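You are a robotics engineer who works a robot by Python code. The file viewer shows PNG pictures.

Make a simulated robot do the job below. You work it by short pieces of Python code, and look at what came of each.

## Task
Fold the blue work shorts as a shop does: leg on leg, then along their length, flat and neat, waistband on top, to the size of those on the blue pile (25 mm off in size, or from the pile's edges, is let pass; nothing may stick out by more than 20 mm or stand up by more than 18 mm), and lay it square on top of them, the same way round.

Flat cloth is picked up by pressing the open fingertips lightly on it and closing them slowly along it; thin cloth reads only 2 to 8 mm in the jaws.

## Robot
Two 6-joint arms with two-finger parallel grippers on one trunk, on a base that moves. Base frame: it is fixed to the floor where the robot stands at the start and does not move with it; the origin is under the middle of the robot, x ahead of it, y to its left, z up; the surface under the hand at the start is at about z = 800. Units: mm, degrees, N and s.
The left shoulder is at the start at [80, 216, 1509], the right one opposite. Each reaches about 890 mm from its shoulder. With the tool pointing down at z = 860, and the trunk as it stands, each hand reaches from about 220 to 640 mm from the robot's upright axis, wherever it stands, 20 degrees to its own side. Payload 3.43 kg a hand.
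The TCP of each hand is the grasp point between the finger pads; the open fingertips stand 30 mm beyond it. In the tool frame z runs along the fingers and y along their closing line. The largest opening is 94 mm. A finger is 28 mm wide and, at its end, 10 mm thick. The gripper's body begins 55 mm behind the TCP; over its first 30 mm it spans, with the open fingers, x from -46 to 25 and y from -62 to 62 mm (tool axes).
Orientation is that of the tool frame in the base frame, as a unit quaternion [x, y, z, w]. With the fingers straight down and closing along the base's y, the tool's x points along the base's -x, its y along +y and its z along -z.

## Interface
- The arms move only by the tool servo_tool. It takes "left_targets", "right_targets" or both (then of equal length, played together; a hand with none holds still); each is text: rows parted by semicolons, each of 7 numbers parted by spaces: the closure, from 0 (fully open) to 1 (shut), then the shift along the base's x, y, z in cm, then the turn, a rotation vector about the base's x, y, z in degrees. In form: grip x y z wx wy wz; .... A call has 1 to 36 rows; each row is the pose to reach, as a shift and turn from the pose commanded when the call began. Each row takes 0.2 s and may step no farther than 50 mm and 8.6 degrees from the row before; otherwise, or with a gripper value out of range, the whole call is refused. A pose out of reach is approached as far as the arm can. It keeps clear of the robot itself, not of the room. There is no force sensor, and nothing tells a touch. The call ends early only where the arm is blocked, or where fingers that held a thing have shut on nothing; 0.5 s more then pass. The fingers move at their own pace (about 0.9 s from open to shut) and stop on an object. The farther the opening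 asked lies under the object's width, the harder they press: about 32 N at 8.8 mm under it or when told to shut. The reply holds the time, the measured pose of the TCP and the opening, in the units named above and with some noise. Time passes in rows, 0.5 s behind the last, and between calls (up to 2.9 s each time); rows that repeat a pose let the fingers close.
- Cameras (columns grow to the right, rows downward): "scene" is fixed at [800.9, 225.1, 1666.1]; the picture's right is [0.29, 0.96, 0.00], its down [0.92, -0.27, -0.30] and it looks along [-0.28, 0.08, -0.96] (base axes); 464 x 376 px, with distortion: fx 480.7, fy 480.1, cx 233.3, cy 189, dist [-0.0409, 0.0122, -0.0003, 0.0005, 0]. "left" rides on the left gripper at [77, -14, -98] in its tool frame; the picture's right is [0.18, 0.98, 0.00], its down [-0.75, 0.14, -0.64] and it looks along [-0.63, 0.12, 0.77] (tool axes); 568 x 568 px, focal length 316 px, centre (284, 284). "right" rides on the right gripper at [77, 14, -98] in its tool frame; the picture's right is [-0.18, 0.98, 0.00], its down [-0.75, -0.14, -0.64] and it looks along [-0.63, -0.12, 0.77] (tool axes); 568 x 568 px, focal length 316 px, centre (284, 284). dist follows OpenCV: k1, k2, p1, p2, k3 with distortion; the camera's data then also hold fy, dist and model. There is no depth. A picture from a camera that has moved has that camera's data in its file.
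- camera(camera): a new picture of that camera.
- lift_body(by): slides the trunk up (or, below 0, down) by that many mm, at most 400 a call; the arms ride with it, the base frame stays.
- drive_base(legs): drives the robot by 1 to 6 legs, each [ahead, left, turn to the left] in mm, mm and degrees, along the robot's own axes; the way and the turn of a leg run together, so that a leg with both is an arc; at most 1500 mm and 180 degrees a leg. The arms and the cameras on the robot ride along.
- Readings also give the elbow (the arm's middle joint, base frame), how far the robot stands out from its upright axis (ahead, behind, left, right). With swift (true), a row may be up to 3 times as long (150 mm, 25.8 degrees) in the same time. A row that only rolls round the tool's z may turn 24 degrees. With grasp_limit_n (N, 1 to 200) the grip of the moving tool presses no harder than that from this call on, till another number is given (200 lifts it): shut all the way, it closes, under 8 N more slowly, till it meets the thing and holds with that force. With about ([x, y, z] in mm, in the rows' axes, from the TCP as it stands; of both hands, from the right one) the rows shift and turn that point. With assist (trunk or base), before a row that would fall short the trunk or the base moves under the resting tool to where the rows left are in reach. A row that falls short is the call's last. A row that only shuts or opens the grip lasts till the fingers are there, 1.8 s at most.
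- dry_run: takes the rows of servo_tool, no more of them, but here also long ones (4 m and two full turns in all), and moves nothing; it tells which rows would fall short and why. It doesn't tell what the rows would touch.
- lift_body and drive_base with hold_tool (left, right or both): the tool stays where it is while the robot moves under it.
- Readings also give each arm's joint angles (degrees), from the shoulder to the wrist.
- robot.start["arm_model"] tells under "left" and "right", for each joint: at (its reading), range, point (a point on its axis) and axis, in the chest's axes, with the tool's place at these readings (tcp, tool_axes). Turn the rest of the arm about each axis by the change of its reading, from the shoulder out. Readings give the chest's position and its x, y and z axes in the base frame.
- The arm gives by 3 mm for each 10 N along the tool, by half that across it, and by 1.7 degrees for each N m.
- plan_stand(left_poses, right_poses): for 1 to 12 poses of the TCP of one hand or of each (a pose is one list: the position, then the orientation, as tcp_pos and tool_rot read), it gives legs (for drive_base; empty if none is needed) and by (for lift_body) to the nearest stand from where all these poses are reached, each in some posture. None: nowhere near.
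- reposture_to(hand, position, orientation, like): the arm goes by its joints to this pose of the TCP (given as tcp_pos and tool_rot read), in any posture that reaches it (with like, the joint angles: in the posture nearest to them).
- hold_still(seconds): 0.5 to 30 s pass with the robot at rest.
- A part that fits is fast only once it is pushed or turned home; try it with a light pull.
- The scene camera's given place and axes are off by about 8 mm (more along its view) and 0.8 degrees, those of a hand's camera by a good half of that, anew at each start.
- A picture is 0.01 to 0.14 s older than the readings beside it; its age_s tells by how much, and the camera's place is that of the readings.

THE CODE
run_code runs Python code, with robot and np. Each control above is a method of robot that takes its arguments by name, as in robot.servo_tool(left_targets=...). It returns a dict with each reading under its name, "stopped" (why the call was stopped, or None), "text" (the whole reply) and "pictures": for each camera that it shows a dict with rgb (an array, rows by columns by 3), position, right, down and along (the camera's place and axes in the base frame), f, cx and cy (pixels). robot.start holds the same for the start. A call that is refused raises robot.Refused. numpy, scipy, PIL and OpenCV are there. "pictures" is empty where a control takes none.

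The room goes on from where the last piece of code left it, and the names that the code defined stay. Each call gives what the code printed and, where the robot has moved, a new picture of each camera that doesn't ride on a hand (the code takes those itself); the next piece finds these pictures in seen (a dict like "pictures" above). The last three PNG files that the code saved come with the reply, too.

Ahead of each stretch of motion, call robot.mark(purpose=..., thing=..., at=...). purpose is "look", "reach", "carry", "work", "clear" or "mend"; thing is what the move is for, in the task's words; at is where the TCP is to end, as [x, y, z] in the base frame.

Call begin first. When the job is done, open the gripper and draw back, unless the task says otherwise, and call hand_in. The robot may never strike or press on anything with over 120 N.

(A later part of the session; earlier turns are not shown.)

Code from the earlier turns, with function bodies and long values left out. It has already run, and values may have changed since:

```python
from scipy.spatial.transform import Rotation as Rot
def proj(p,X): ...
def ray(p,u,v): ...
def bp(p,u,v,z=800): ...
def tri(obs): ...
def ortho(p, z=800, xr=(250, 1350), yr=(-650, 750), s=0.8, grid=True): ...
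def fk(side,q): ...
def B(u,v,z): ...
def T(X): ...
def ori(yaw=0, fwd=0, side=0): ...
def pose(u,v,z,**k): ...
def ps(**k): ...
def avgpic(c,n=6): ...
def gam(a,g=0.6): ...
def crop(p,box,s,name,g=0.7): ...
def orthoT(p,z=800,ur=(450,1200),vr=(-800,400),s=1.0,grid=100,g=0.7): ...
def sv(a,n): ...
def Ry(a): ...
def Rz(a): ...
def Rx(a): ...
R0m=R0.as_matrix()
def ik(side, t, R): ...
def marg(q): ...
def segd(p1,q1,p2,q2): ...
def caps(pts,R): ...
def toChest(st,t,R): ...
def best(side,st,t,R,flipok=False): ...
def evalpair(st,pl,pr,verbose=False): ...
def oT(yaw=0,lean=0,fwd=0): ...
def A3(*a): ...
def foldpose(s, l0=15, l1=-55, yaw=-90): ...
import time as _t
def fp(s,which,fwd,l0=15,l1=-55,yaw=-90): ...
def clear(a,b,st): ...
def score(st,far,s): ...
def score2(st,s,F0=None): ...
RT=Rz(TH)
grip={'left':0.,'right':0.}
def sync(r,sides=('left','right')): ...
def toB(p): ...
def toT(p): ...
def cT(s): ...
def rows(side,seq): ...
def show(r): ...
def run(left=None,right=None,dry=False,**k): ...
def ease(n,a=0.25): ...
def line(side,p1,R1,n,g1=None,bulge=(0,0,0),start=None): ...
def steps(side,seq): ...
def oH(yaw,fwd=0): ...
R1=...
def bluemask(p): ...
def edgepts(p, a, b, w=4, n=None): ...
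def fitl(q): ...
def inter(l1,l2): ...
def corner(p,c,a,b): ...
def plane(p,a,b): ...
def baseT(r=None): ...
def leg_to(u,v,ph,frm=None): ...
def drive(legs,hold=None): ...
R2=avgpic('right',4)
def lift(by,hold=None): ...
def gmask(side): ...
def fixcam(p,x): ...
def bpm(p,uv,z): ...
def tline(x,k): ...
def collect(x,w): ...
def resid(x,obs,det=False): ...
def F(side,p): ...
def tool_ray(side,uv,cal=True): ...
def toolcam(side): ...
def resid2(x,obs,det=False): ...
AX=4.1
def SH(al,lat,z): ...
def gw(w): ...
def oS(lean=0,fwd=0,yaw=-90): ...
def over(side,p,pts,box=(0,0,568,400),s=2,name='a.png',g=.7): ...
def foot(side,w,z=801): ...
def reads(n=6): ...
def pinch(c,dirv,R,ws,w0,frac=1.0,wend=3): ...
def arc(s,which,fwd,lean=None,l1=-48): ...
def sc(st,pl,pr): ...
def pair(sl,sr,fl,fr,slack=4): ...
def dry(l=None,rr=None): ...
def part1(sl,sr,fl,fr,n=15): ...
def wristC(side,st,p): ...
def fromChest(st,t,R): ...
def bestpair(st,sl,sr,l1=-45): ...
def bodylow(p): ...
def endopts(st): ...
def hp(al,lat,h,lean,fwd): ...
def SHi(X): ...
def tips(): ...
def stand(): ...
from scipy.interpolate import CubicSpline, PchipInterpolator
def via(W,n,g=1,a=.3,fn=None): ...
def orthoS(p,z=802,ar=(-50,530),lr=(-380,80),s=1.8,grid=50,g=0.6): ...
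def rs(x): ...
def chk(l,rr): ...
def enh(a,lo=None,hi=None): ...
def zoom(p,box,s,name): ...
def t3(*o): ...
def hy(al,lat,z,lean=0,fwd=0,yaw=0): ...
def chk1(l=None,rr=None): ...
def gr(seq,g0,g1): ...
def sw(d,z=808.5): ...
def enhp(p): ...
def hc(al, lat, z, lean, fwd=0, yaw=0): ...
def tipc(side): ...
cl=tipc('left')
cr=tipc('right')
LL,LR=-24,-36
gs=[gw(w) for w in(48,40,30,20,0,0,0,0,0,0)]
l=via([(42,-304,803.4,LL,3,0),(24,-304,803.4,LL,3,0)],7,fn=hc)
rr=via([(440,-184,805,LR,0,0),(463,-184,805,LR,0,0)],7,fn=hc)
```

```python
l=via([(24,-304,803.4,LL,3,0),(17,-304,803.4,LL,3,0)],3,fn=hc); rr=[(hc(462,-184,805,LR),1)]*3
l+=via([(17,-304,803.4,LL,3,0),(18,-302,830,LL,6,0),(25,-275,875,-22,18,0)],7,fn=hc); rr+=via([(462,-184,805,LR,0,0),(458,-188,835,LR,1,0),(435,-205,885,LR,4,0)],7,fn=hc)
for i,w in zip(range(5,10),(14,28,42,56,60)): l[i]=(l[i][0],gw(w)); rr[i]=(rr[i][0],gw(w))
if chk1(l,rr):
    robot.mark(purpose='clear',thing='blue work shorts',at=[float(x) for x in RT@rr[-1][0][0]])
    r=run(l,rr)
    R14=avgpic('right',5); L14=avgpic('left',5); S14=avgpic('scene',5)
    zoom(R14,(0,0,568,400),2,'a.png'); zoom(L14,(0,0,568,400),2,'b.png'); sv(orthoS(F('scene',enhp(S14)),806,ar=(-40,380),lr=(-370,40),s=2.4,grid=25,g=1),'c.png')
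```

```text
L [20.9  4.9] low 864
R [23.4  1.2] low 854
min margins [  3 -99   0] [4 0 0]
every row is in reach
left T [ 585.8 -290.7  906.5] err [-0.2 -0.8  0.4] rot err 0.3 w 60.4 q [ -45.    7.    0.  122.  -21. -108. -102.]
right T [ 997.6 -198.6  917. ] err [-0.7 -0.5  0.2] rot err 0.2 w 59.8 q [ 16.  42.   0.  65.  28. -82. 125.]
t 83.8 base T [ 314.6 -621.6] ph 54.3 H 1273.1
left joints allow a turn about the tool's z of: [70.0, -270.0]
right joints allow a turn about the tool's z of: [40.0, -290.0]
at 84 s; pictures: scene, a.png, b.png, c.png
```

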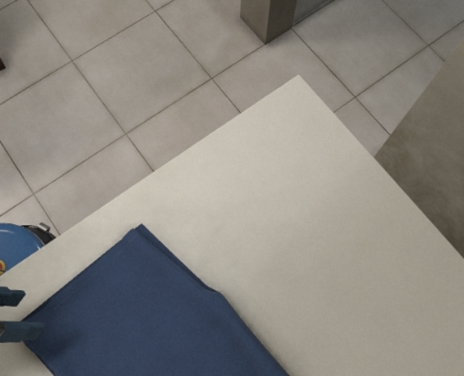

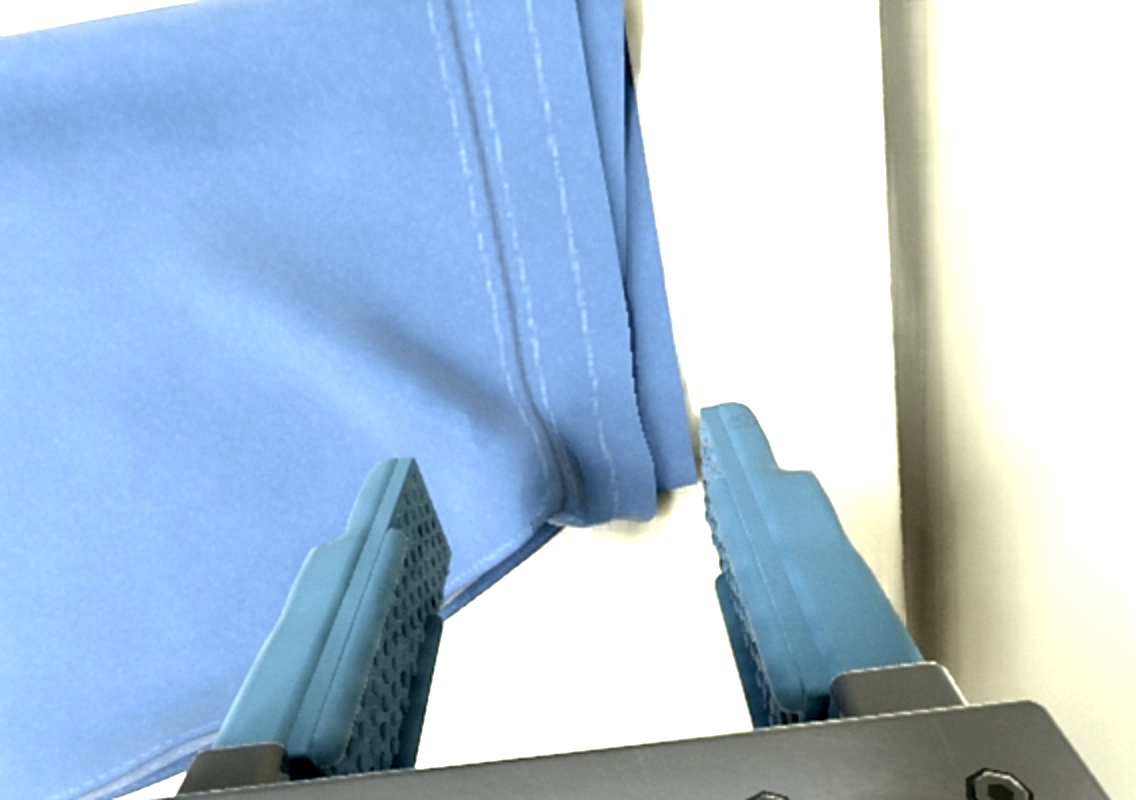

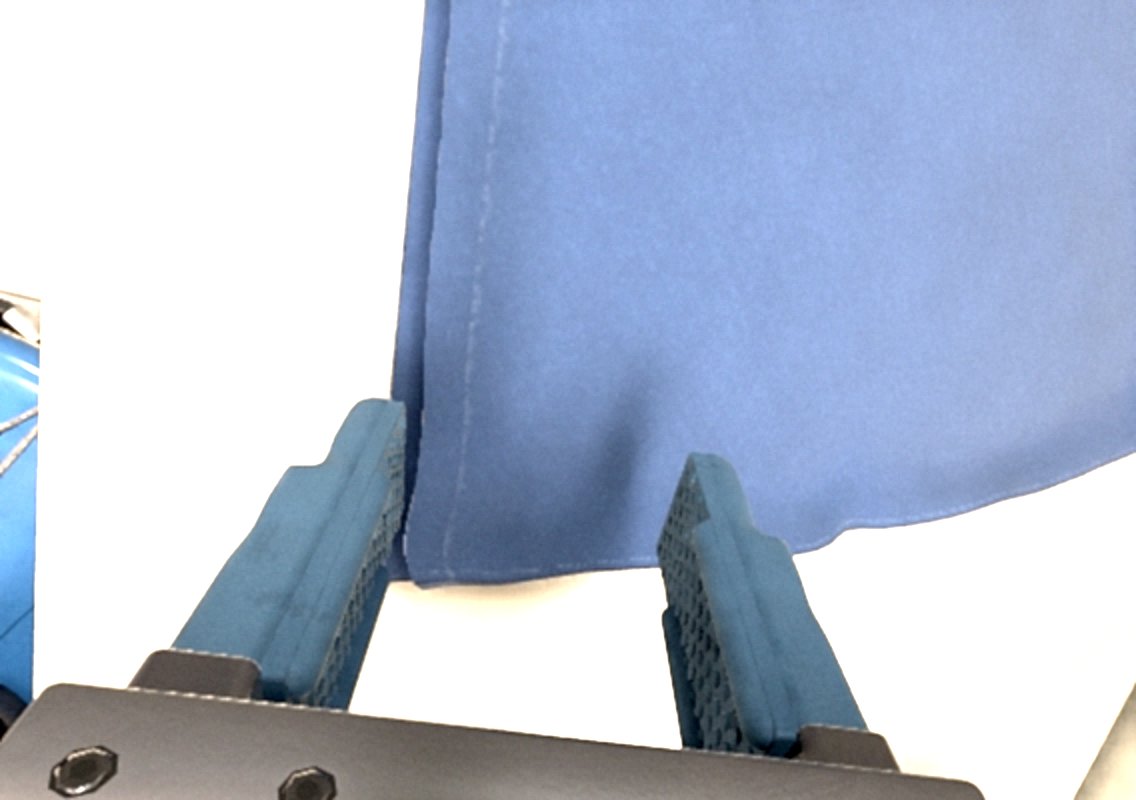

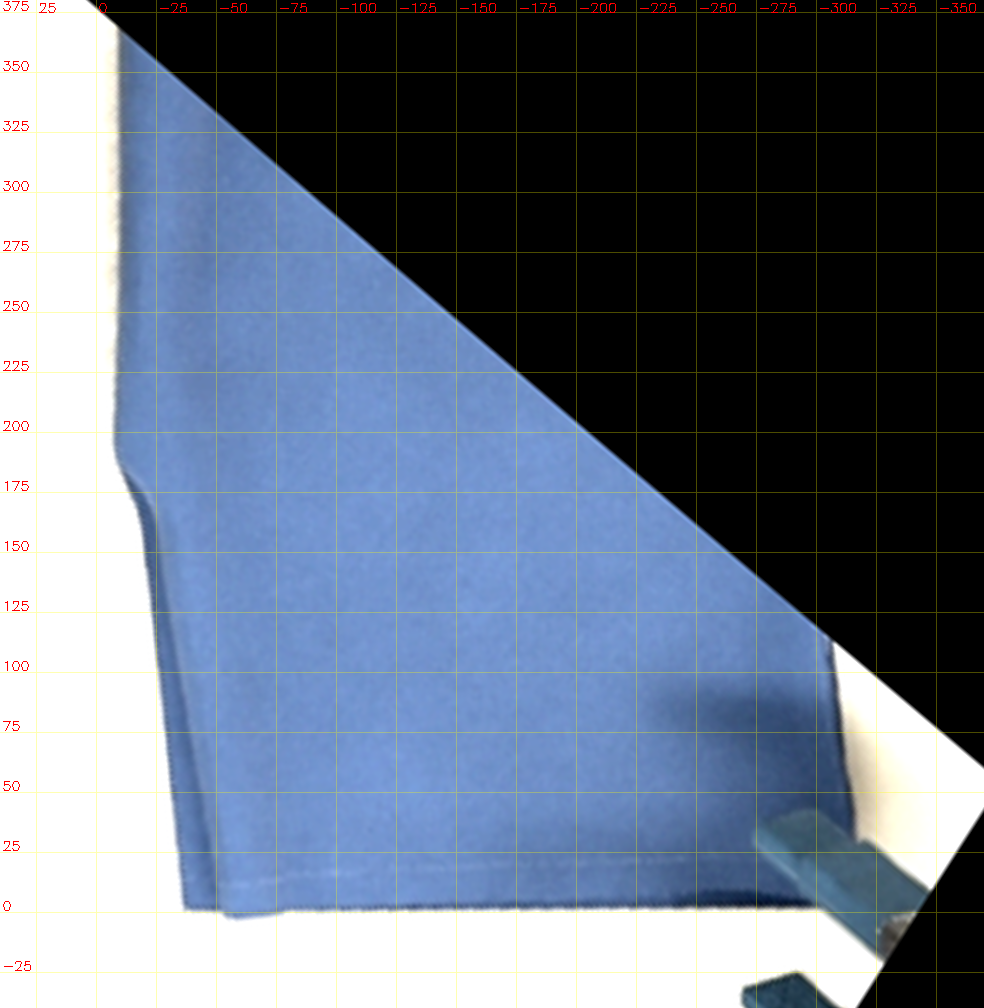

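```python
q=F('right',R2)
for nm,uv in dict(near_waist=(240,44),far_waist=(313,187.5),near_fold=(60.5,169.5),far_fold=(202,274),hem_a=(297.5,241.5),hem_b=(295.5,247.5),hem_in=(277,214)).items(): print(nm,bpm(q,uv,822),bpm(q,uv,815))
print('right wall',bpm(F('right',R1),(0,202),0),bpm(F('right',R1),(220,270),0))
def lp(u,v,z,lean,fwd):
    # lay-down pose: closing along v, camera toward the robot; fwd about the closing axis, then lean about u
    R=Rx(-np.radians(lean))@Ry(-np.radians(fwd))@R0m; return (A3(u,v,z)-30*R[:,2],R)
UN,UF=752,955
path=[(-410,1125),(-500,1030),(-600,925),(-690,838)]
t0=_t.time(); out=[]
for H in(1308,1408,1508):
  for ph in range(0,76,15):
    for v0 in range(-1100,-599,50):
        st=(310,v0,ph,H)
        for fn_,ff in((0,0),(20,0),(20,15),(30,0)):
            row=[]
            for k,(v,z) in enumerate(path):
                N=[(a,best('left',st,*lp(UN,v,z,a,fn_))) for a in(0,-15,-30,-45)]; Fa=[(a,best('right',st,*lp(UF,v,z,a,ff))) for a in(-15,-30,-45,-55)]
                o=None
                for a,x in N[::-1]:
                    if x is None or x[0]<3: continue
                    for b,y in Fa[::-1]:
                        if y is None or y[0]<5: continue
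                        c=clear(x,y,st)
                        if c>20 and (o is None or a+b<o[0]+o[1]): o=(a,b,int(x[0]),int(y[0]),int(c))
                    if o: break
                if o is None: break
                row.append(o)
            if len(row)==4: out.append((row[-1][0]+row[-1][1],st,(fn_,ff),row))
print(_t.time()-t0,len(out))
for key in((0,0),(20,0),(20,15),(30,0)):
    for o in sorted([o for o in out if o[2]==key],key=lambda o:(o[0],-min(min(r[2],r[3],r[4]/3) for r in o[3])))[:6]: print(o)
    print()
```

```text
near_waist [[ 709.2 -424.1  822. ]] [[ 711.4 -425.5  815. ]]
far_waist [[ 901.8 -427.   822. ]] [[ 907.8 -428.5  815. ]]
near_fold [[ 717.7 -694.9  822. ]] [[ 720.  -701.8  815. ]]
far_fold [[ 990.6 -692.1  822. ]] [[ 998.4 -698.9  815. ]]
hem_a [[ 997.7 -494.1  822. ]] [[1005.6 -496.9  815. ]]
hem_b [[1010.7 -503.8  822. ]] [[1018.8 -506.9  815. ]]
hem_in [[ 922.1 -494.8  822. ]] [[ 928.5 -497.7  815. ]]
right wall [[ -130.9 -2060.      0. ]] [[  958.5 -2049.1     0. ]]
3.526395320892334 112
(-85, (310, -1000, 45, 1308), (0, 0), [(-45, -55, 10, 15, 42), (-45, -55, 10, 42, 42), (-45, -55, 13, 42, 41), (-30, -55, 9, 43, 51)])
(-85, (310, -900, 30, 1408), (0, 0), [(-45, -55, 5, 14, 42), (-45, -55, 7, 32, 41), (-30, -55, 9, 31, 51), (-30, -55, 10, 15, 32)])
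(-85, (310, -1000, 45, 1408), (0, 0), [(-45, -55, 19, 5, 42), (-45, -55, 21, 27, 42), (-45, -55, 13, 32, 31), (-30, -55, 9, 21, 50)])
(-85, (310, -950, 45, 1308), (0, 0), [(-45, -55, 6, 39, 42), (-45, -55, 6, 36, 42), (-45, -55, 8, 37, 33), (-30, -55, 3, 37, 50)])
(-85, (310, -950, 45, 1408), (0, 0), [(-45, -55, 14, 29, 42), (-45, -55, 16, 47, 42), (-30, -55, 13, 47, 51), (-30, -55, 3, 30, 35)])
(-70, (310, -1050, 60, 1308), (0, 0), [(-45, -55, 16, 27, 42), (-45, -55, 15, 40, 42), (-45, -55, 6, 41, 42), (-15, -55, 7, 42, 64)])

(-100, (310, -1000, 45, 1308), (20, 0), [(-45, -55, 19, 15, 79), (-45, -55, 23, 42, 79), (-45, -55, 15, 42, 79), (-45, -55, 4, 43, 51)])
(-100, (310, -1000, 45, 1408), (20, 0), [(-45, -55, 30, 5, 79), (-45, -55, 27, 27, 79), (-45, -55, 15, 32, 79), (-45, -55, 4, 21, 67)])
(-85, (310, -900, 30, 1408), (20, 0), [(-45, -55, 18, 14, 79), (-45, -55, 24, 32, 79), (-45, -55, 14, 31, 62), (-30, -55, 8, 15, 72)])
(-85, (310, -900, 30, 1308), (20, 0), [(-45, -55, 5, 24, 79), (-45, -55, 11, 38, 79), (-45, -55, 14, 38, 69), (-30, -55, 8, 38, 70)])
(-85, (310, -1050, 60, 1308), (20, 0), [(-45, -55, 27, 27, 79), (-45, -55, 19, 40, 79), (-45, -55, 8, 41, 79), (-30, -55, 4, 42, 85)])
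(-85, (310, -1050, 60, 1408), (20, 0), [(-45, -55, 27, 16, 79), (-45, -55, 19, 38, 79), (-45, -55, 8, 42, 79), (-30, -55, 4, 30, 85)])

(-100, (310, -1050, 45, 1308), (20, 15), [(-45, -55, 23, 10, 43), (-45, -55, 26, 47, 43), (-45, -55, 21, 57, 43), (-45, -55, 10, 62, 43)])
(-100, (310, -950, 30, 1308), (20, 15), [(-45, -55, 8, 24, 43), (-45, -55, 14, 40, 43), (-45, -55, 20, 48, 43), (-45, -55, 8, 57, 28)])
(-100, (310, -950, 30, 1408), (20, 15), [(-45, -55, 21, 13, 43), (-45, -55, 28, 36, 43), (-45, -55, 21, 41, 43), (-45, -55, 8, 30, 32)])
(-100, (310, -1000, 45, 1308), (20, 15), [(-45, -55, 19, 37, 43), (-45, -55, 23, 50, 43), (-45, -55, 15, 54, 43), (-45, -55, 4, 57, 35)])
(-100, (310, -1100, 60, 1308), (20, 15), [(-45, -55, 31, 21, 43), (-45, -55, 23, 54, 43), (-45, -55, 14, 57, 43), (-45, -55, 4, 62, 43)])
(-100, (310, -1000, 45, 1408), (20, 15), [(-45, -55, 30, 26, 43), (-45, -55, 27, 50, 43), (-45, -55, 15, 55, 43), (-45, -55, 4, 43, 35)])

(-100, (310, -1000, 45, 1308), (30, 0), [(-45, -55, 24, 15, 97), (-45, -55, 30, 42, 97), (-45, -55, 17, 42, 97), (-45, -55, 5, 43, 74)])
(-100, (310, -1000, 45, 1408), (30, 0), [(-45, -55, 37, 5, 97), (-45, -55, 30, 27, 97), (-45, -55, 17, 32, 97), (-45, -55, 5, 21, 97)])
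(-100, (310, -850, 15, 1308), (30, 0), [(-45, -55, 3, 6, 97), (-45, -55, 12, 33, 91), (-45, -55, 18, 39, 73), (-45, -55, 5, 34, 27)])
(-85, (310, -900, 30, 1308), (30, 0), [(-45, -55, 11, 24, 97), (-45, -55, 20, 38, 97), (-45, -55, 15, 38, 91), (-30, -55, 7, 38, 80)])
(-85, (310, -900, 30, 1408), (30, 0), [(-45, -55, 26, 14, 97), (-45, -55, 30, 32, 97), (-45, -55, 15, 31, 91), (-30, -55, 7, 15, 96)])
(-85, (310, -1050, 60, 1308), (30, 0), [(-45, -55, 30, 27, 97), (-45, -55, 21, 40, 97), (-45, -55, 11, 41, 97), (-30, -55, 5, 42, 102)])
at 84 s; pictures: none, as the robot has not moved
```

```python
FA=202; LATL,LATR=-48,-258; W1=66
stP=(312,-555,45,1273)
print(sc(stP,cT('left'),cT('right')),sc(stP,hy(FA,LATL,805),hy(FA,LATR,805)),sc(stP,hy(FA,LATL,835),hy(FA,LATR,835)))
robot.mark(purpose='reach',thing='blue work shorts: the line of the second fold, at both edges',at=[float(x) for x in RT@hy(FA,LATL,805)[0]])
lg=leg_to(*stP[:3]); print(lg); r=drive([lg],'both')
def par(side):
    p,R=cT(side); M=Rz(-np.radians(AX))@R@(Rz(np.radians(-90))@R0m).T
    e=Rot.from_matrix(M).as_euler('xyz',degrees=True); return (*SHi(p+30*R[:,2]),-e[0],-e[1],e[2])
print(np.round(par('left'),1),np.round(par('right'),1))
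l=gr(via([par('left'),(90,-160,875,-12,17,0),(185,-62,855,-2,4,0),(FA,LATL,832,0,0,0)],13,fn=hy),grip['left'],gw(W1))
rr=gr(via([par('right'),(345,-235,880,-28,4,0),(225,-256,852,-8,1,0),(FA,LATR,822,0,0,0)],13,fn=hy),grip['right'],gw(W1))
ok=chk1(l,rr)
```

```text
(2, 30, 52) (16, 1, 46) (16, -3, 46)
[49.2, 45.1, -9.3]
left T [ 584.9 -290.7  906.3] err [-1.1 -0.7  0.2] rot err 0.2 w 60.4 q [ -50.    2.    0.  128.  -27. -113.  -92.]
right T [ 996.1 -196.4  917.7] err [-2.2  1.8  0.9] rot err 0.1 w 59.8 q [ 10.  40.   0.  67.  28. -85. 123.]
t 85.9 base T [ 312.7 -556.9] ph 45.2 H 1273.1
stands out: [790.0, 410.0, 370.0, 380.0]
[  22.4 -263.6  879.9  -22.1   18.1   -0. ] [ 432.4 -192.5  893.5  -36.1    4.    -0. ]
L [52.9  5.9] low 917
R [43.2  7.3] low 907
min margins [ 2 -2 47] [ 0  8 11]
right hand would fall short: row 9, 10, 11, 12, 13 (row 9: joint 5 at its end (1 is at the shoulder); short by 18.0 mm and 4.0 degrees; the last pose is in reach with the trunk moved by 50.0 mm; with assist the robot looks for a place from which the rows are in reach)
at 86 s; pictures: scene
```

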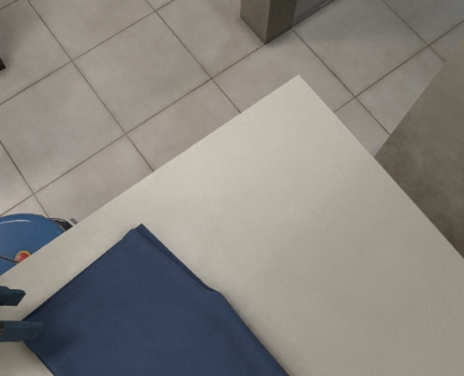

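```python
l=gr(via([par('left'),(85,-170,875,-12,17,0),(180,-68,855,-2,4,0),(FA,LATL,820,0,0,0)],15,fn=hy),grip['left'],gw(W1))
rr=gr(via([par('right'),(345,-235,880,-30,4,0),(228,-255,850,-17,1,0),(FA,LATR,820,-5,0,0)],15,fn=hy),grip['right'],gw(W1))
if chk1(l,rr):
    r=run(l,rr)
    R15=avgpic('right',4); L15=avgpic('left',4); S15=avgpic('scene',4)
    over('left',enhp(L15),foot('left',W1,805),name='a.png',g=1); over('right',enhp(R15),foot('right',W1,805),name='b.png',g=1)
```

```text
L [46.1  5.2] low 905
R [37.1  4.1] low 901
min margins [ 2  1 52] [ 0 12  0]
every row is in reach
left T [755.9 -50.3 849.6] err [-0.5  0.7 -0.4] rot err 0.2 w 66.5 q [ -17.   49.    0.   47.    0.  -95. -114.]
right T [ 771.5 -262.2  850.2] err [-0.2  0.8  0.3] rot err 0.2 w 65.8 q [ -10.   18.    0.  100.    3. -114.  143.]
t 89.3 base T [ 312.7 -556.7] ph 45.2 H 1273.1
left joints allow a turn about the tool's z of: [50.0, -280.0]
right joints allow a turn about the tool's z of: [30.0, -310.0]
at 89 s; pictures: scene, a.png, b.png
```

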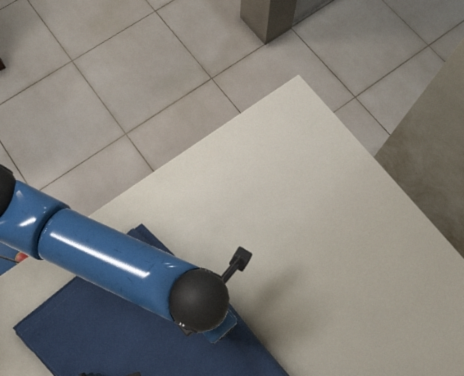

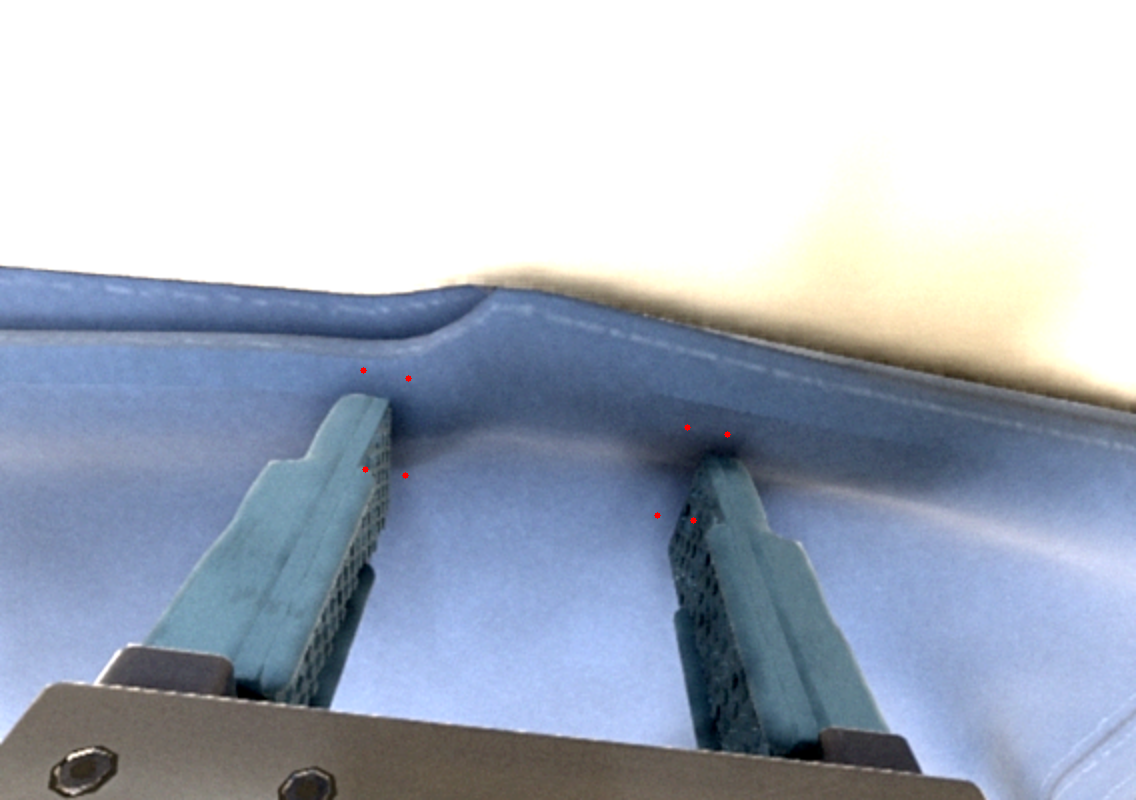

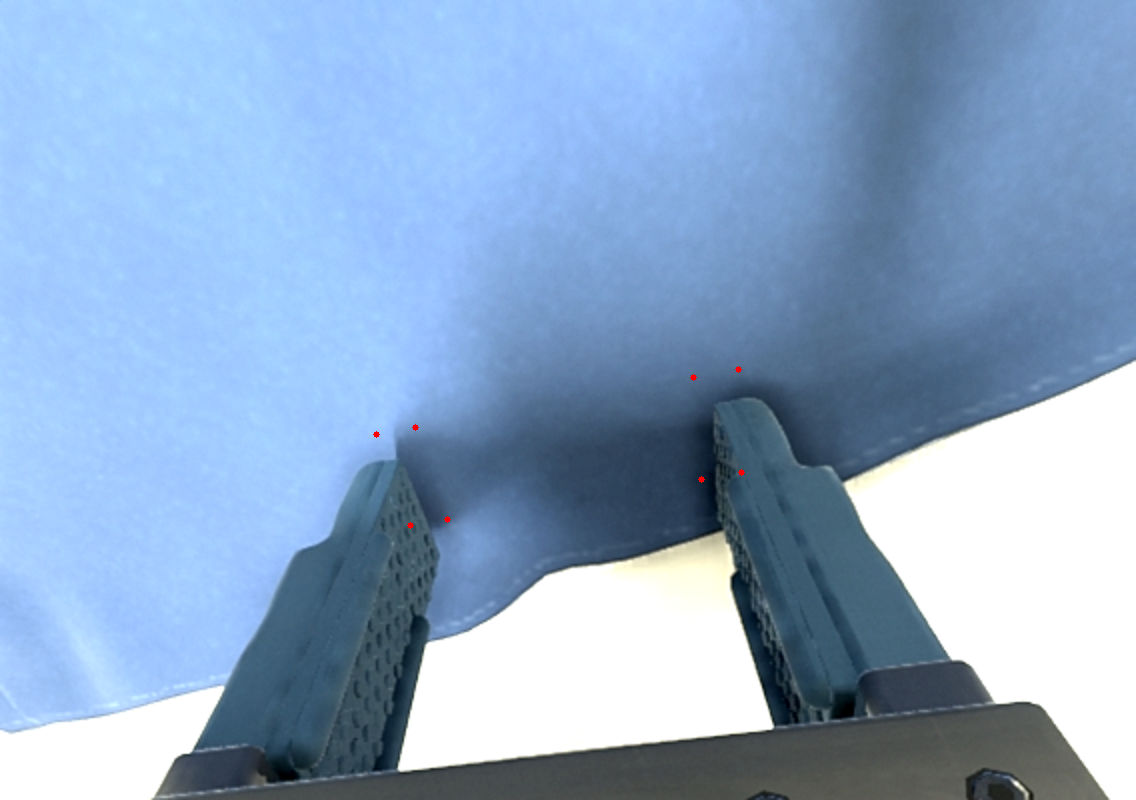

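```python
l=via([(FA,LATL,820,0,0,0),(FA,LATL,802.2,0,0,0)],4,g=gw(W1),fn=hy); rr=via([(FA,LATR,820,-5,0,0),(FA,LATR,802.4,-1.5,0,0)],4,g=gw(W1),fn=hy)
for w in (66,60,54,48,42,36,30,24,18,10,0,0,0):
    l.append((l[3][0],gw(w))); rr.append((rr[3][0],gw(w)))
if chk1(l,rr):
    robot.mark(purpose='reach',thing='blue work shorts: pinch both legs at the second fold line',at=[float(x) for x in RT@l[-1][0][0]])
    r=run(l,rr)
    R16=avgpic('right',4); L16=avgpic('left',4)
    zoom(L16,(0,0,568,400),2,'a.png'); zoom(R16,(0,0,568,400),2,'b.png')
```

```text
L [6.3 0. ] low 887
R [6.2 1.2] low 886
min margins [15  1 50] [3 0 3]
every row is in reach
left T [756.9 -50.4 835.5] err [0.5 0.5 3.3] rot err 0.3 w 9.0 q [ -17.   49.    0.   43.    0.  -92. -115.]
right T [ 771.2 -260.1  835.3] err [-0.3  1.1  2.9] rot err 0.2 w 8.8 q [ -12.   19.    0.   95.    1. -113.  143.]
t 94.7 base T [ 312.7 -556.7] ph 45.2 H 1273.1
left joints allow a turn about the tool's z of: [50.0, -280.0]
right joints allow a turn about the tool's z of: [30.0, -310.0]
at 95 s; pictures: scene, a.png, b.png
```

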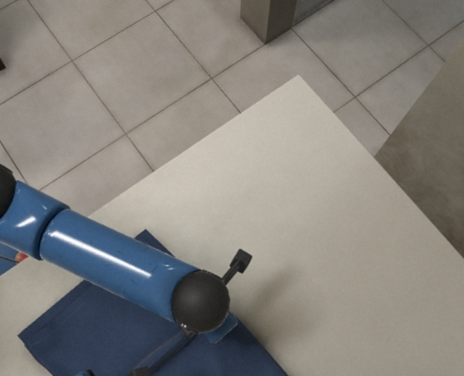

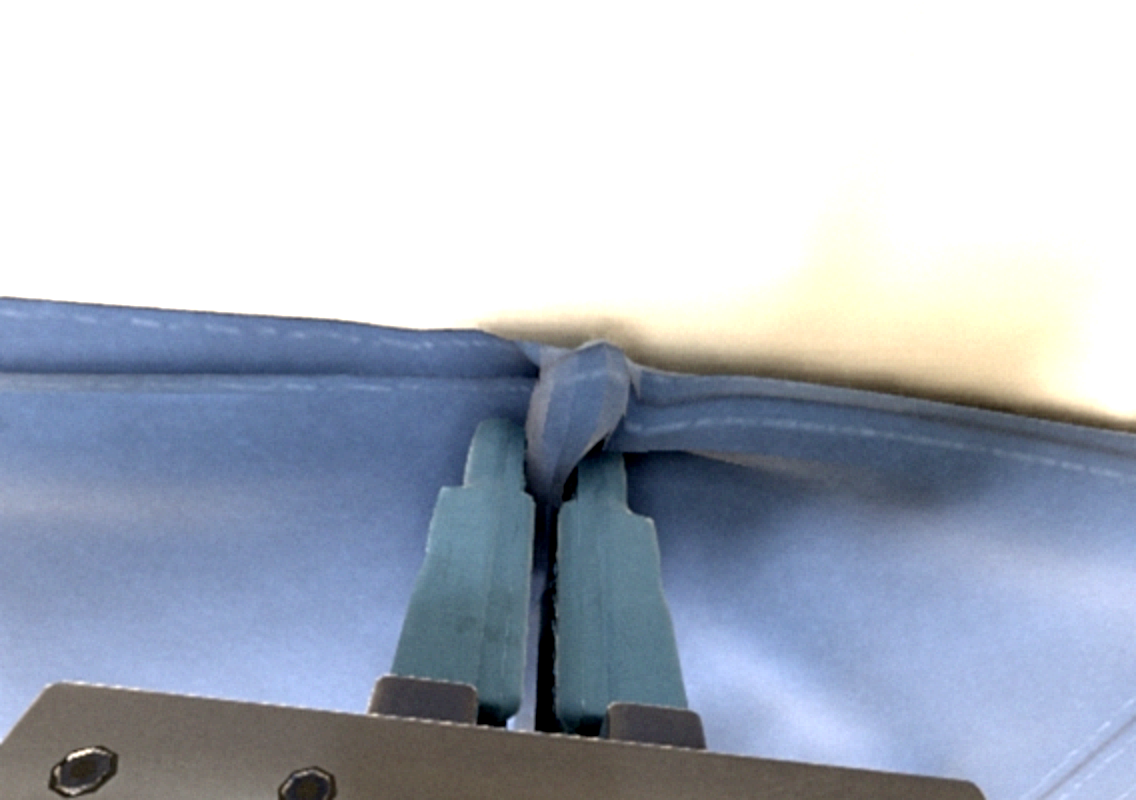

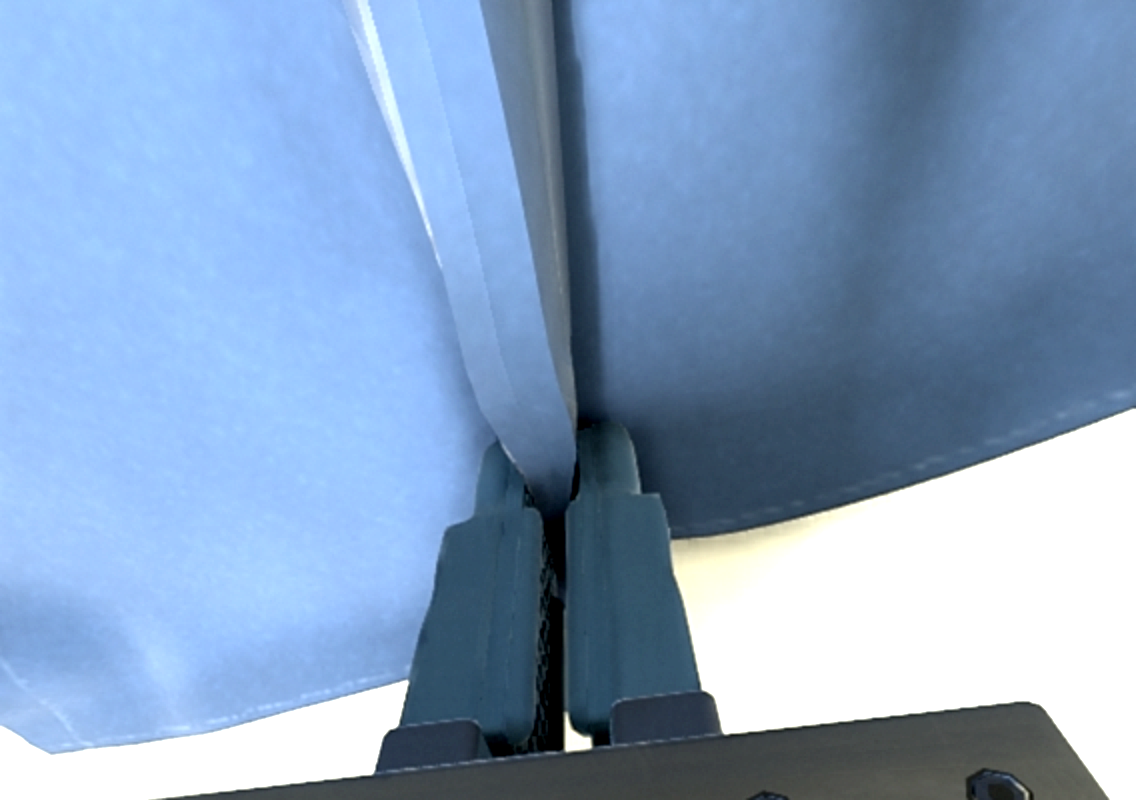

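```python
robot.mark(purpose='work',thing='blue work shorts: fold along their length by lifting at the fold line',at=[float(x) for x in RT@hy(FA,LATL,1120)[0]])
r=lift(127); tips()
R17=avgpic('right',3); L17=avgpic('left',3)
zoom(L17,(0,0,568,400),2,'a.png'); zoom(R17,(0,0,568,400),2,'b.png')
```

```text
left T [756.6 -50.  958.5] err [  0.2   1.  126.3] rot err 0.3 w 8.8 q [ -17.   49.    0.   42.    0.  -92. -114.]
right T [ 772.  -260.2  958.7] err [  0.5   1.  126.3] rot err 0.3 w 8.8 q [ -11.   19.    0.   95.    1. -113.  143.]
t 96.9 base T [ 312.7 -556.7] ph 45.2 H 1399.7
left tip (along,lat,z) [202.3 -47.2 928.5]
right tip (along,lat,z) [ 202.4 -257.   928.7]
at 97 s; pictures: scene, a.png, b.png
```

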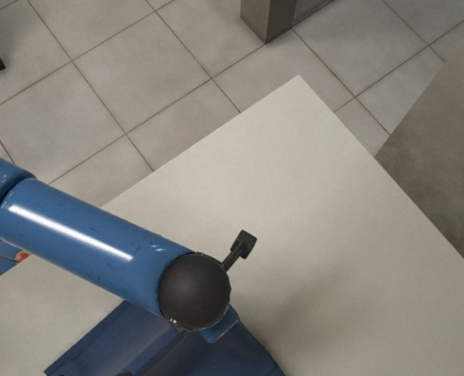

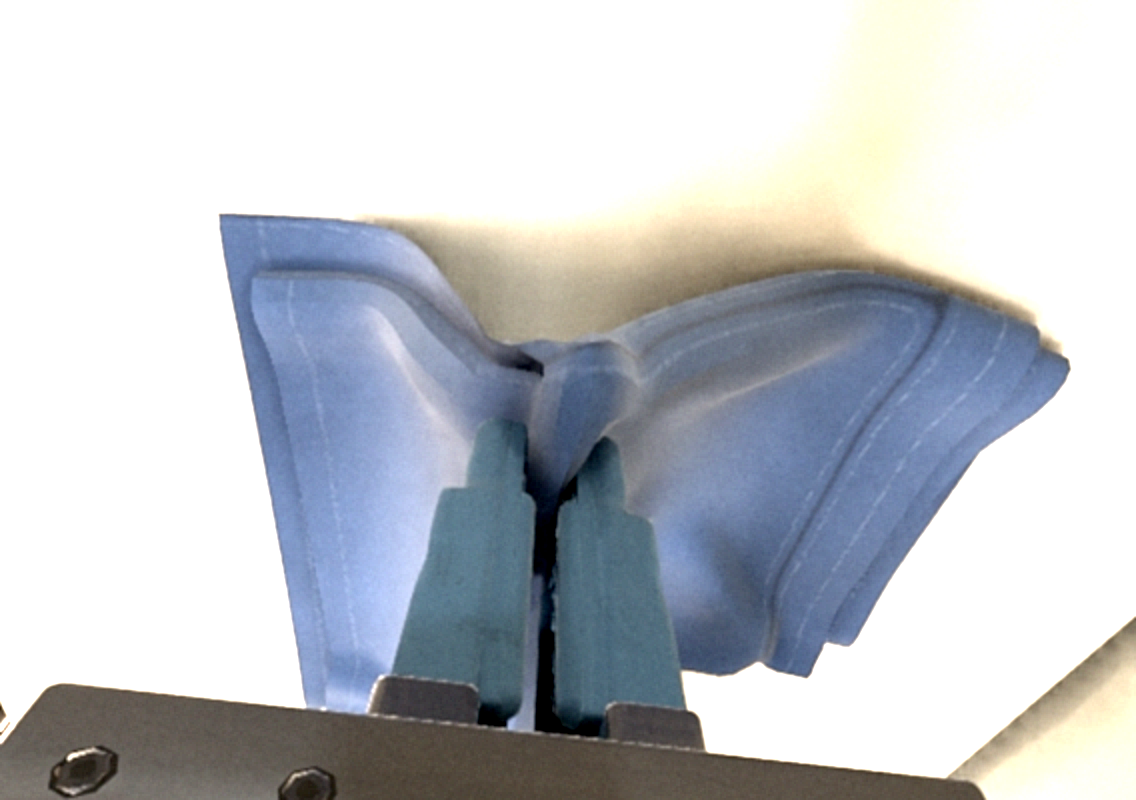

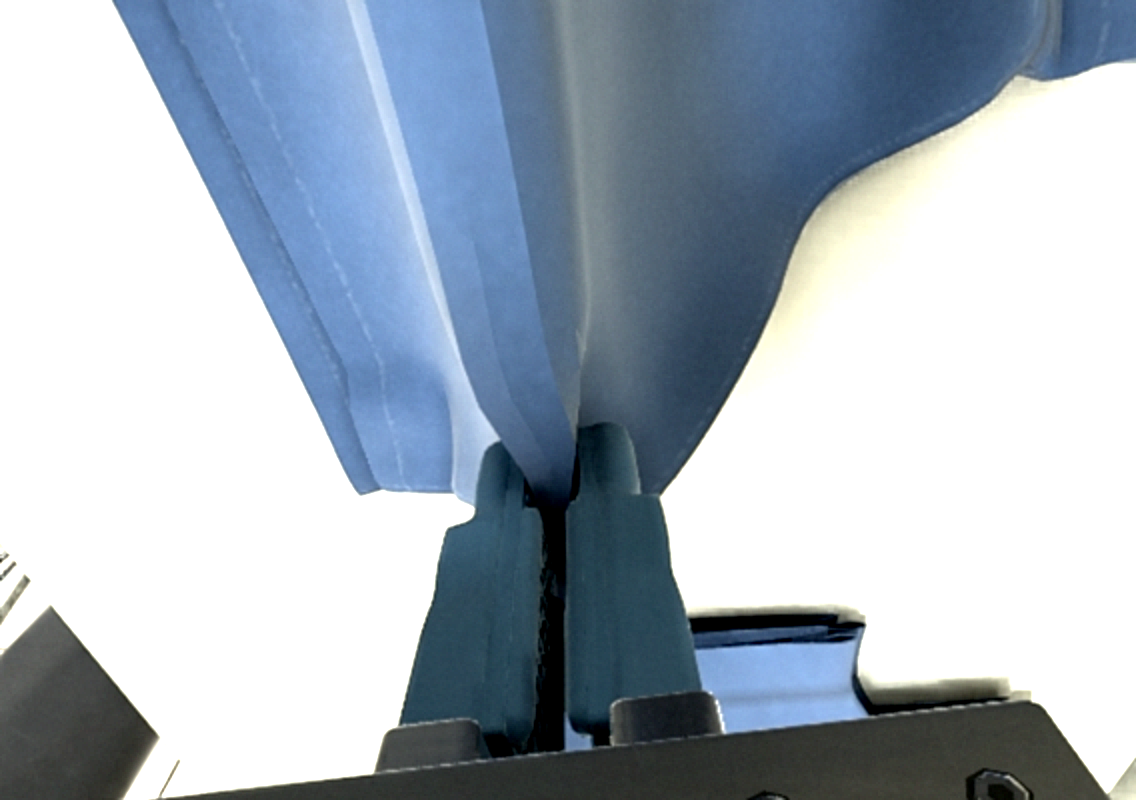

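```python
SP=210.0
def pr_(uL,vL,z,psi,leanL,leanR,sp=SP):
    Q=Rz(np.radians(psi)); out=[]
    for d,ln in((0,leanL),(sp,leanR)):
        R=Q@Rx(-np.radians(ln))@R0m; out.append((A3(uL,vL,z)+Q@A3(d,0,0)-30*R[:,2],R))
    return out
def viap(W,n,g=1,a=.3):
    W=np.array(W,float); cs=PchipInterpolator(np.linspace(0,1,len(W)),W) 
    P_=[pr_(*cs(e)) for e in ease(n,a)]; return [(p[0],g) for p in P_],[(p[1],g) for p in P_]
pl,Rl=cT('left'); tl=pl+30*Rl[:,2]; print(tl)
W=[(tl[0],tl[1],tl[2],-85.9,0,0),(756,-48,1010,-85.5,-14,-18),(754,-42,1072,-72,-28,-34),(751,-22,1088,-36,-37,-44),(748,0,1088,0.5,-40,-50)]
l,rr=viap(W,24,a=.25)
ok=chk1(l,rr); print([sc(stand(),a[0],b[0]) for a,b in zip(l,rr)])
for stC in((312,-960,45,1400),(312,-975,45,1400),(312,-1000,48,1400)):
    print(stC,[sc(stC,*pr_(748,v,z,.5,a,b)) for v,z,a,b in((-403,1088,-40,-50),(-470,1030,-42,-52),(-560,940,-42,-54),(-620,880,-40,-55),(-668,838,-38,-55),(-668,838,-32,-55),(-700,880,-30,-55))])
```

```text
[756.7 -50.1 928.5]
L [16.6  9.3] low 1015
R [35.6  9.3] low 1015
min margins [13 -2 47] [7 6 0]
right hand would fall short: row 5, 6, 7, 8, 9 (row 5: joint 5 at its end (1 is at the shoulder); short by 9.0 mm and 1.0 degrees; another posture of the arm reaches the last pose; with assist the robot looks for a place from which the rows are in reach)
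[(16, 1, 47), (19, 1, 47), (20, 0, 47), (18, 0, 47), (17, 0, 47), (15, -1, 47), (14, -2, 47), (13, -2, 47), (13, -1, 47), (13, 0, 47), (14, 3, 47), (15, 6, 47), (17, 11, 47), (19, 17, 47), (20, 24, 47), (21, 29, 47), (21, 34, 48), (20, 39, 48), (19, 43, 48), (18, 46, 48), (17, 32, 48), (16, 21, 48), (16, 14, 48), (15, 12, 48)]
(312, -960, 45, 1400) [(15, 11, 48), (17, 31, 48), (14, 39, 41), (8, 33, 31), (4, 26, 22), (6, 26, 40), (3, 43, 41)]
(312, -975, 45, 1400) [(17, 4, 48), (18, 25, 48), (16, 34, 44), (10, 29, 35), (6, 23, 27), (8, 23, 45), (5, 45, 46)]
(312, -1000, 48, 1400) [(21, -99, 0), (22, 21, 48), (16, 31, 48), (10, 27, 39), (6, 22, 32), (8, 22, 50), (5, 46, 51)]
at 97 s; pictures: scene
```

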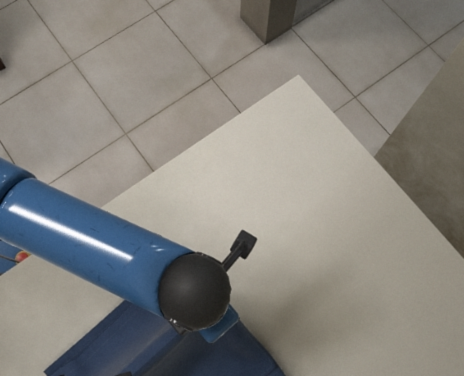

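```python
W=[(tl[0],tl[1],tl[2],-85.9,0,0),(780,-42,1005,-85,-18,-24),(785,-34,1070,-70,-30,-38),(765,-18,1088,-35,-37,-45),(748,0,1088,0.5,-40,-50)]
l,rr=viap(W,26,a=.2)
if chk1(l,rr) and max(steps('left',l)[1],steps('right',rr)[1])<8.6:
    robot.mark(purpose='carry',thing='folded blue work shorts, to the blue pile',at=[float(x) for x in RT@pr_(748,-668,838,.5,-38,-55)[0][0]])
    r=run(l,rr)
    R18=avgpic('right',3); L18=avgpic('left',3); S18=avgpic('scene',3)
    zoom(L18,(0,0,568,400),2,'a.png'); zoom(R18,(0,0,568,400),2,'b.png'); zoom(S18,(0,150,400,376),3,'c.png')
```

```text
L [14.5  7.7] low 1015
R [26.7  7.7] low 1014
min margins [15  1 47] [25  0  0]
every row is in reach
left T [ 748.9  -19.2 1111.4] err [0.7 0.1 0.4] rot err 0.4 w 7.0 q [ -25.   42.    0.   75.  -38. -100.  -32.]
right T [ 957.8  -21.6 1107.7] err [-0.4 -0.5  0.4] rot err 0.2 w 7.6 q [ -2.  56.   0.  42.  36. -63.  40.]
t 102.8 base T [ 312.7 -556.7] ph 45.2 H 1399.7
left joints allow a turn about the tool's z of: [140.0, -200.0]
right joints allow a turn about the tool's z of: [130.0, -210.0]
at 104 s; pictures: scene, a.png, b.png, c.png
```

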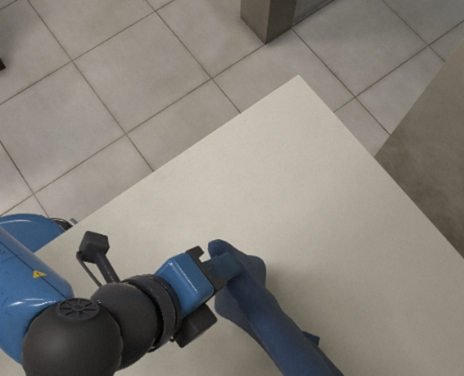

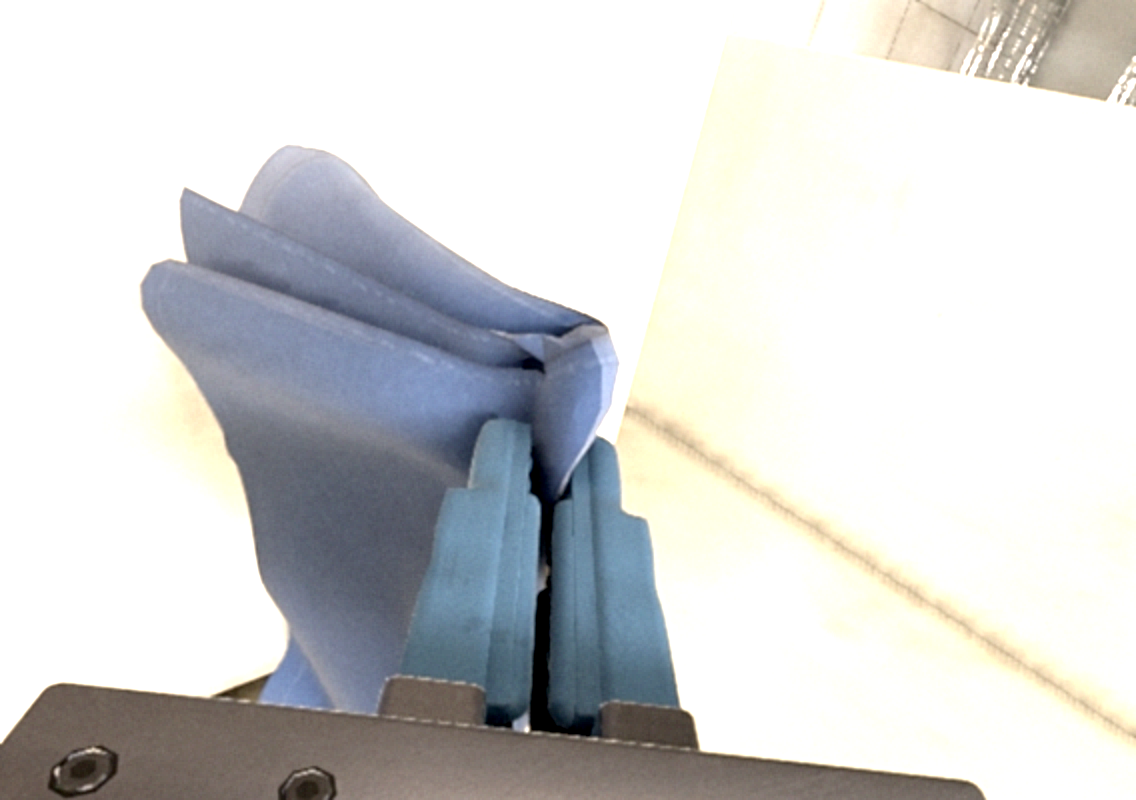

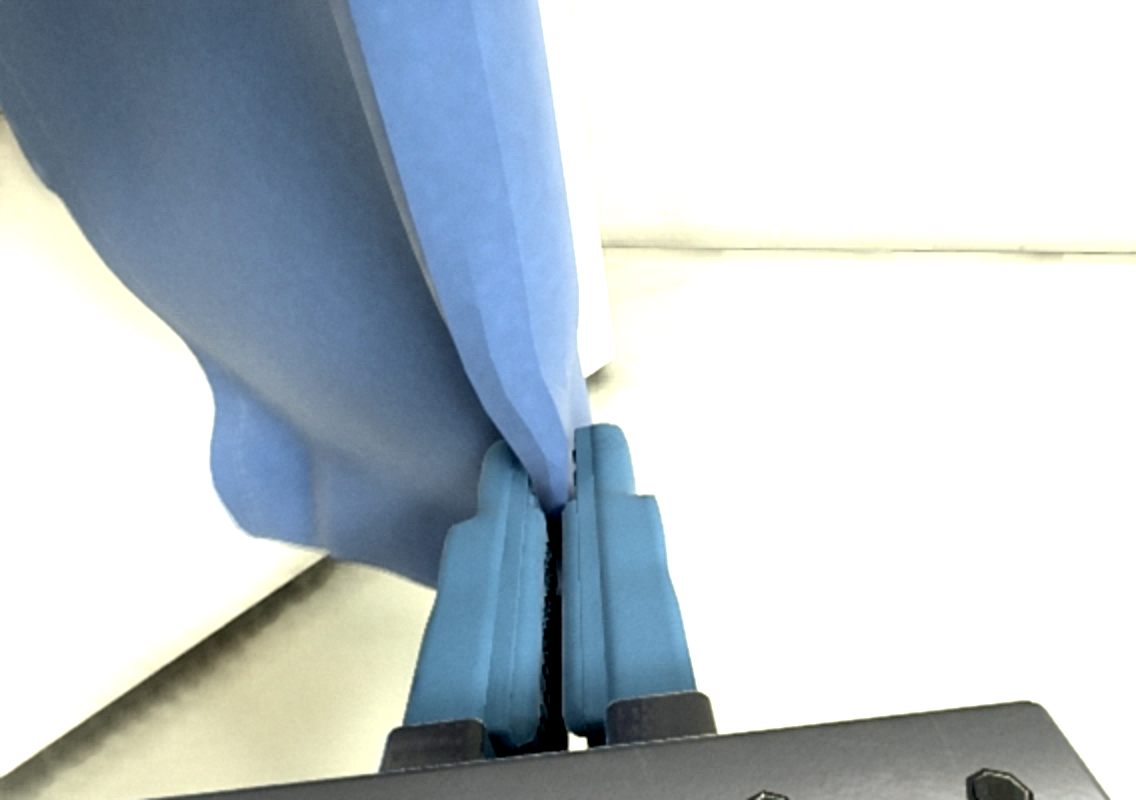

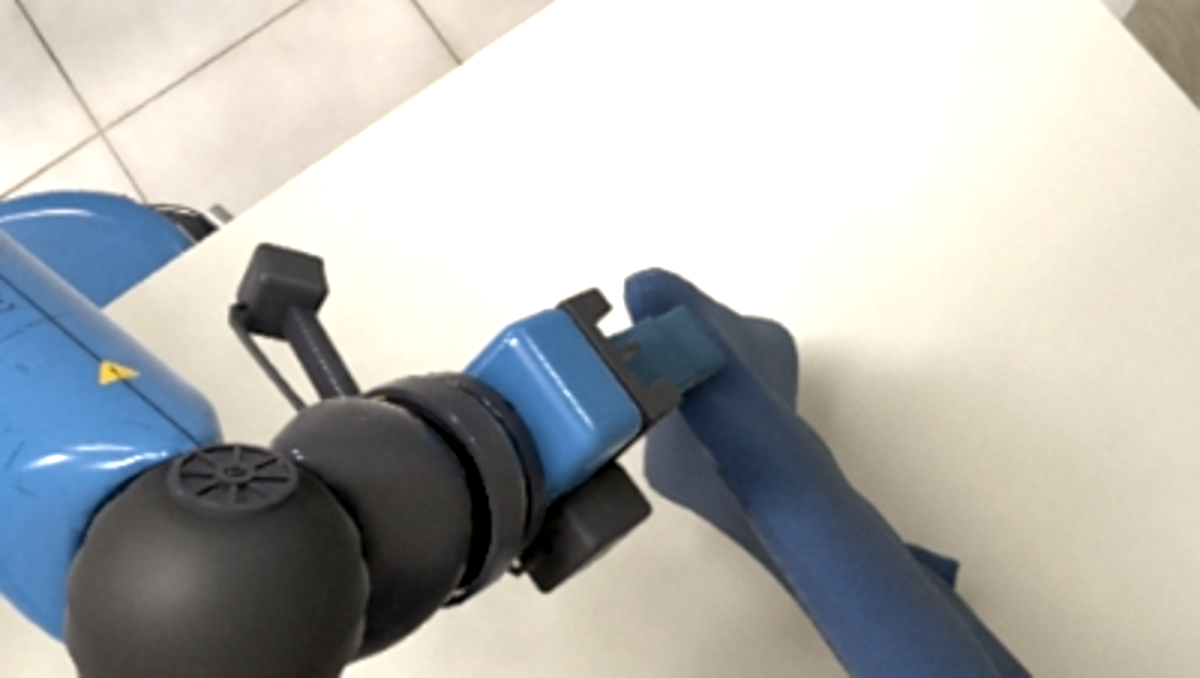

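```python
def tT(*o):
    X,e=tri([(F(s,p),u-.5,v-.5) for s,p,u,v in o]); return T(X),e
print('hem inner',tT(('left',L18,142/2,290/2),('scene',S18,645/3,150+470/3)))
print('waist centre',tT(('left',L18,290/2,148/2),('scene',S18,790/3,150+335/3)))
u0,v0,p0=baseT()
lg=leg_to(u0,v0-385,p0); print(lg); r=drive([lg])
def tipsT():
    for s in('left','right'):
        p,R=cT(s); print(s,'tip T',p+30*R[:,2])
tipsT()
R19=avgpic('right',3); L19=avgpic('left',3)
crop(L19,(0,0,568,400),2,'a.png',.6); crop(R19,(0,0,568,400),2,'b.png',.6)
```

```text
hem inner (array([763.7, -36.6, 919.3]), [array([ 1.2, -0.5]), array([-0.3,  0.5])])
waist centre (array([741.5,  85.5, 756.9]), [array([ 4.2, -3.6]), array([-0.6,  3.3])])
[-273.2, -271.3, 0.0]
left T [ 750.5 -404.  1111.2] err [   2.4 -384.8    0.2] rot err 0.4 w 7.0 q [ -25.   42.    0.   75.  -38. -100.  -32.]
right T [ 960.  -405.3 1107.5] err [   1.8 -384.2    0.2] rot err 0.1 w 7.6 q [ -2.  56.   0.  42.  36. -62.  40.]
t 107.4 base T [ 312.7 -940.4] ph 45.4 H 1399.7
stands out: [860.0, 400.0, 360.0, 350.0]
left tip T [ 750.2 -384.8 1088.2]
right tip T [ 959.8 -382.3 1088.2]
at 108 s; pictures: scene, a.png, b.png
```

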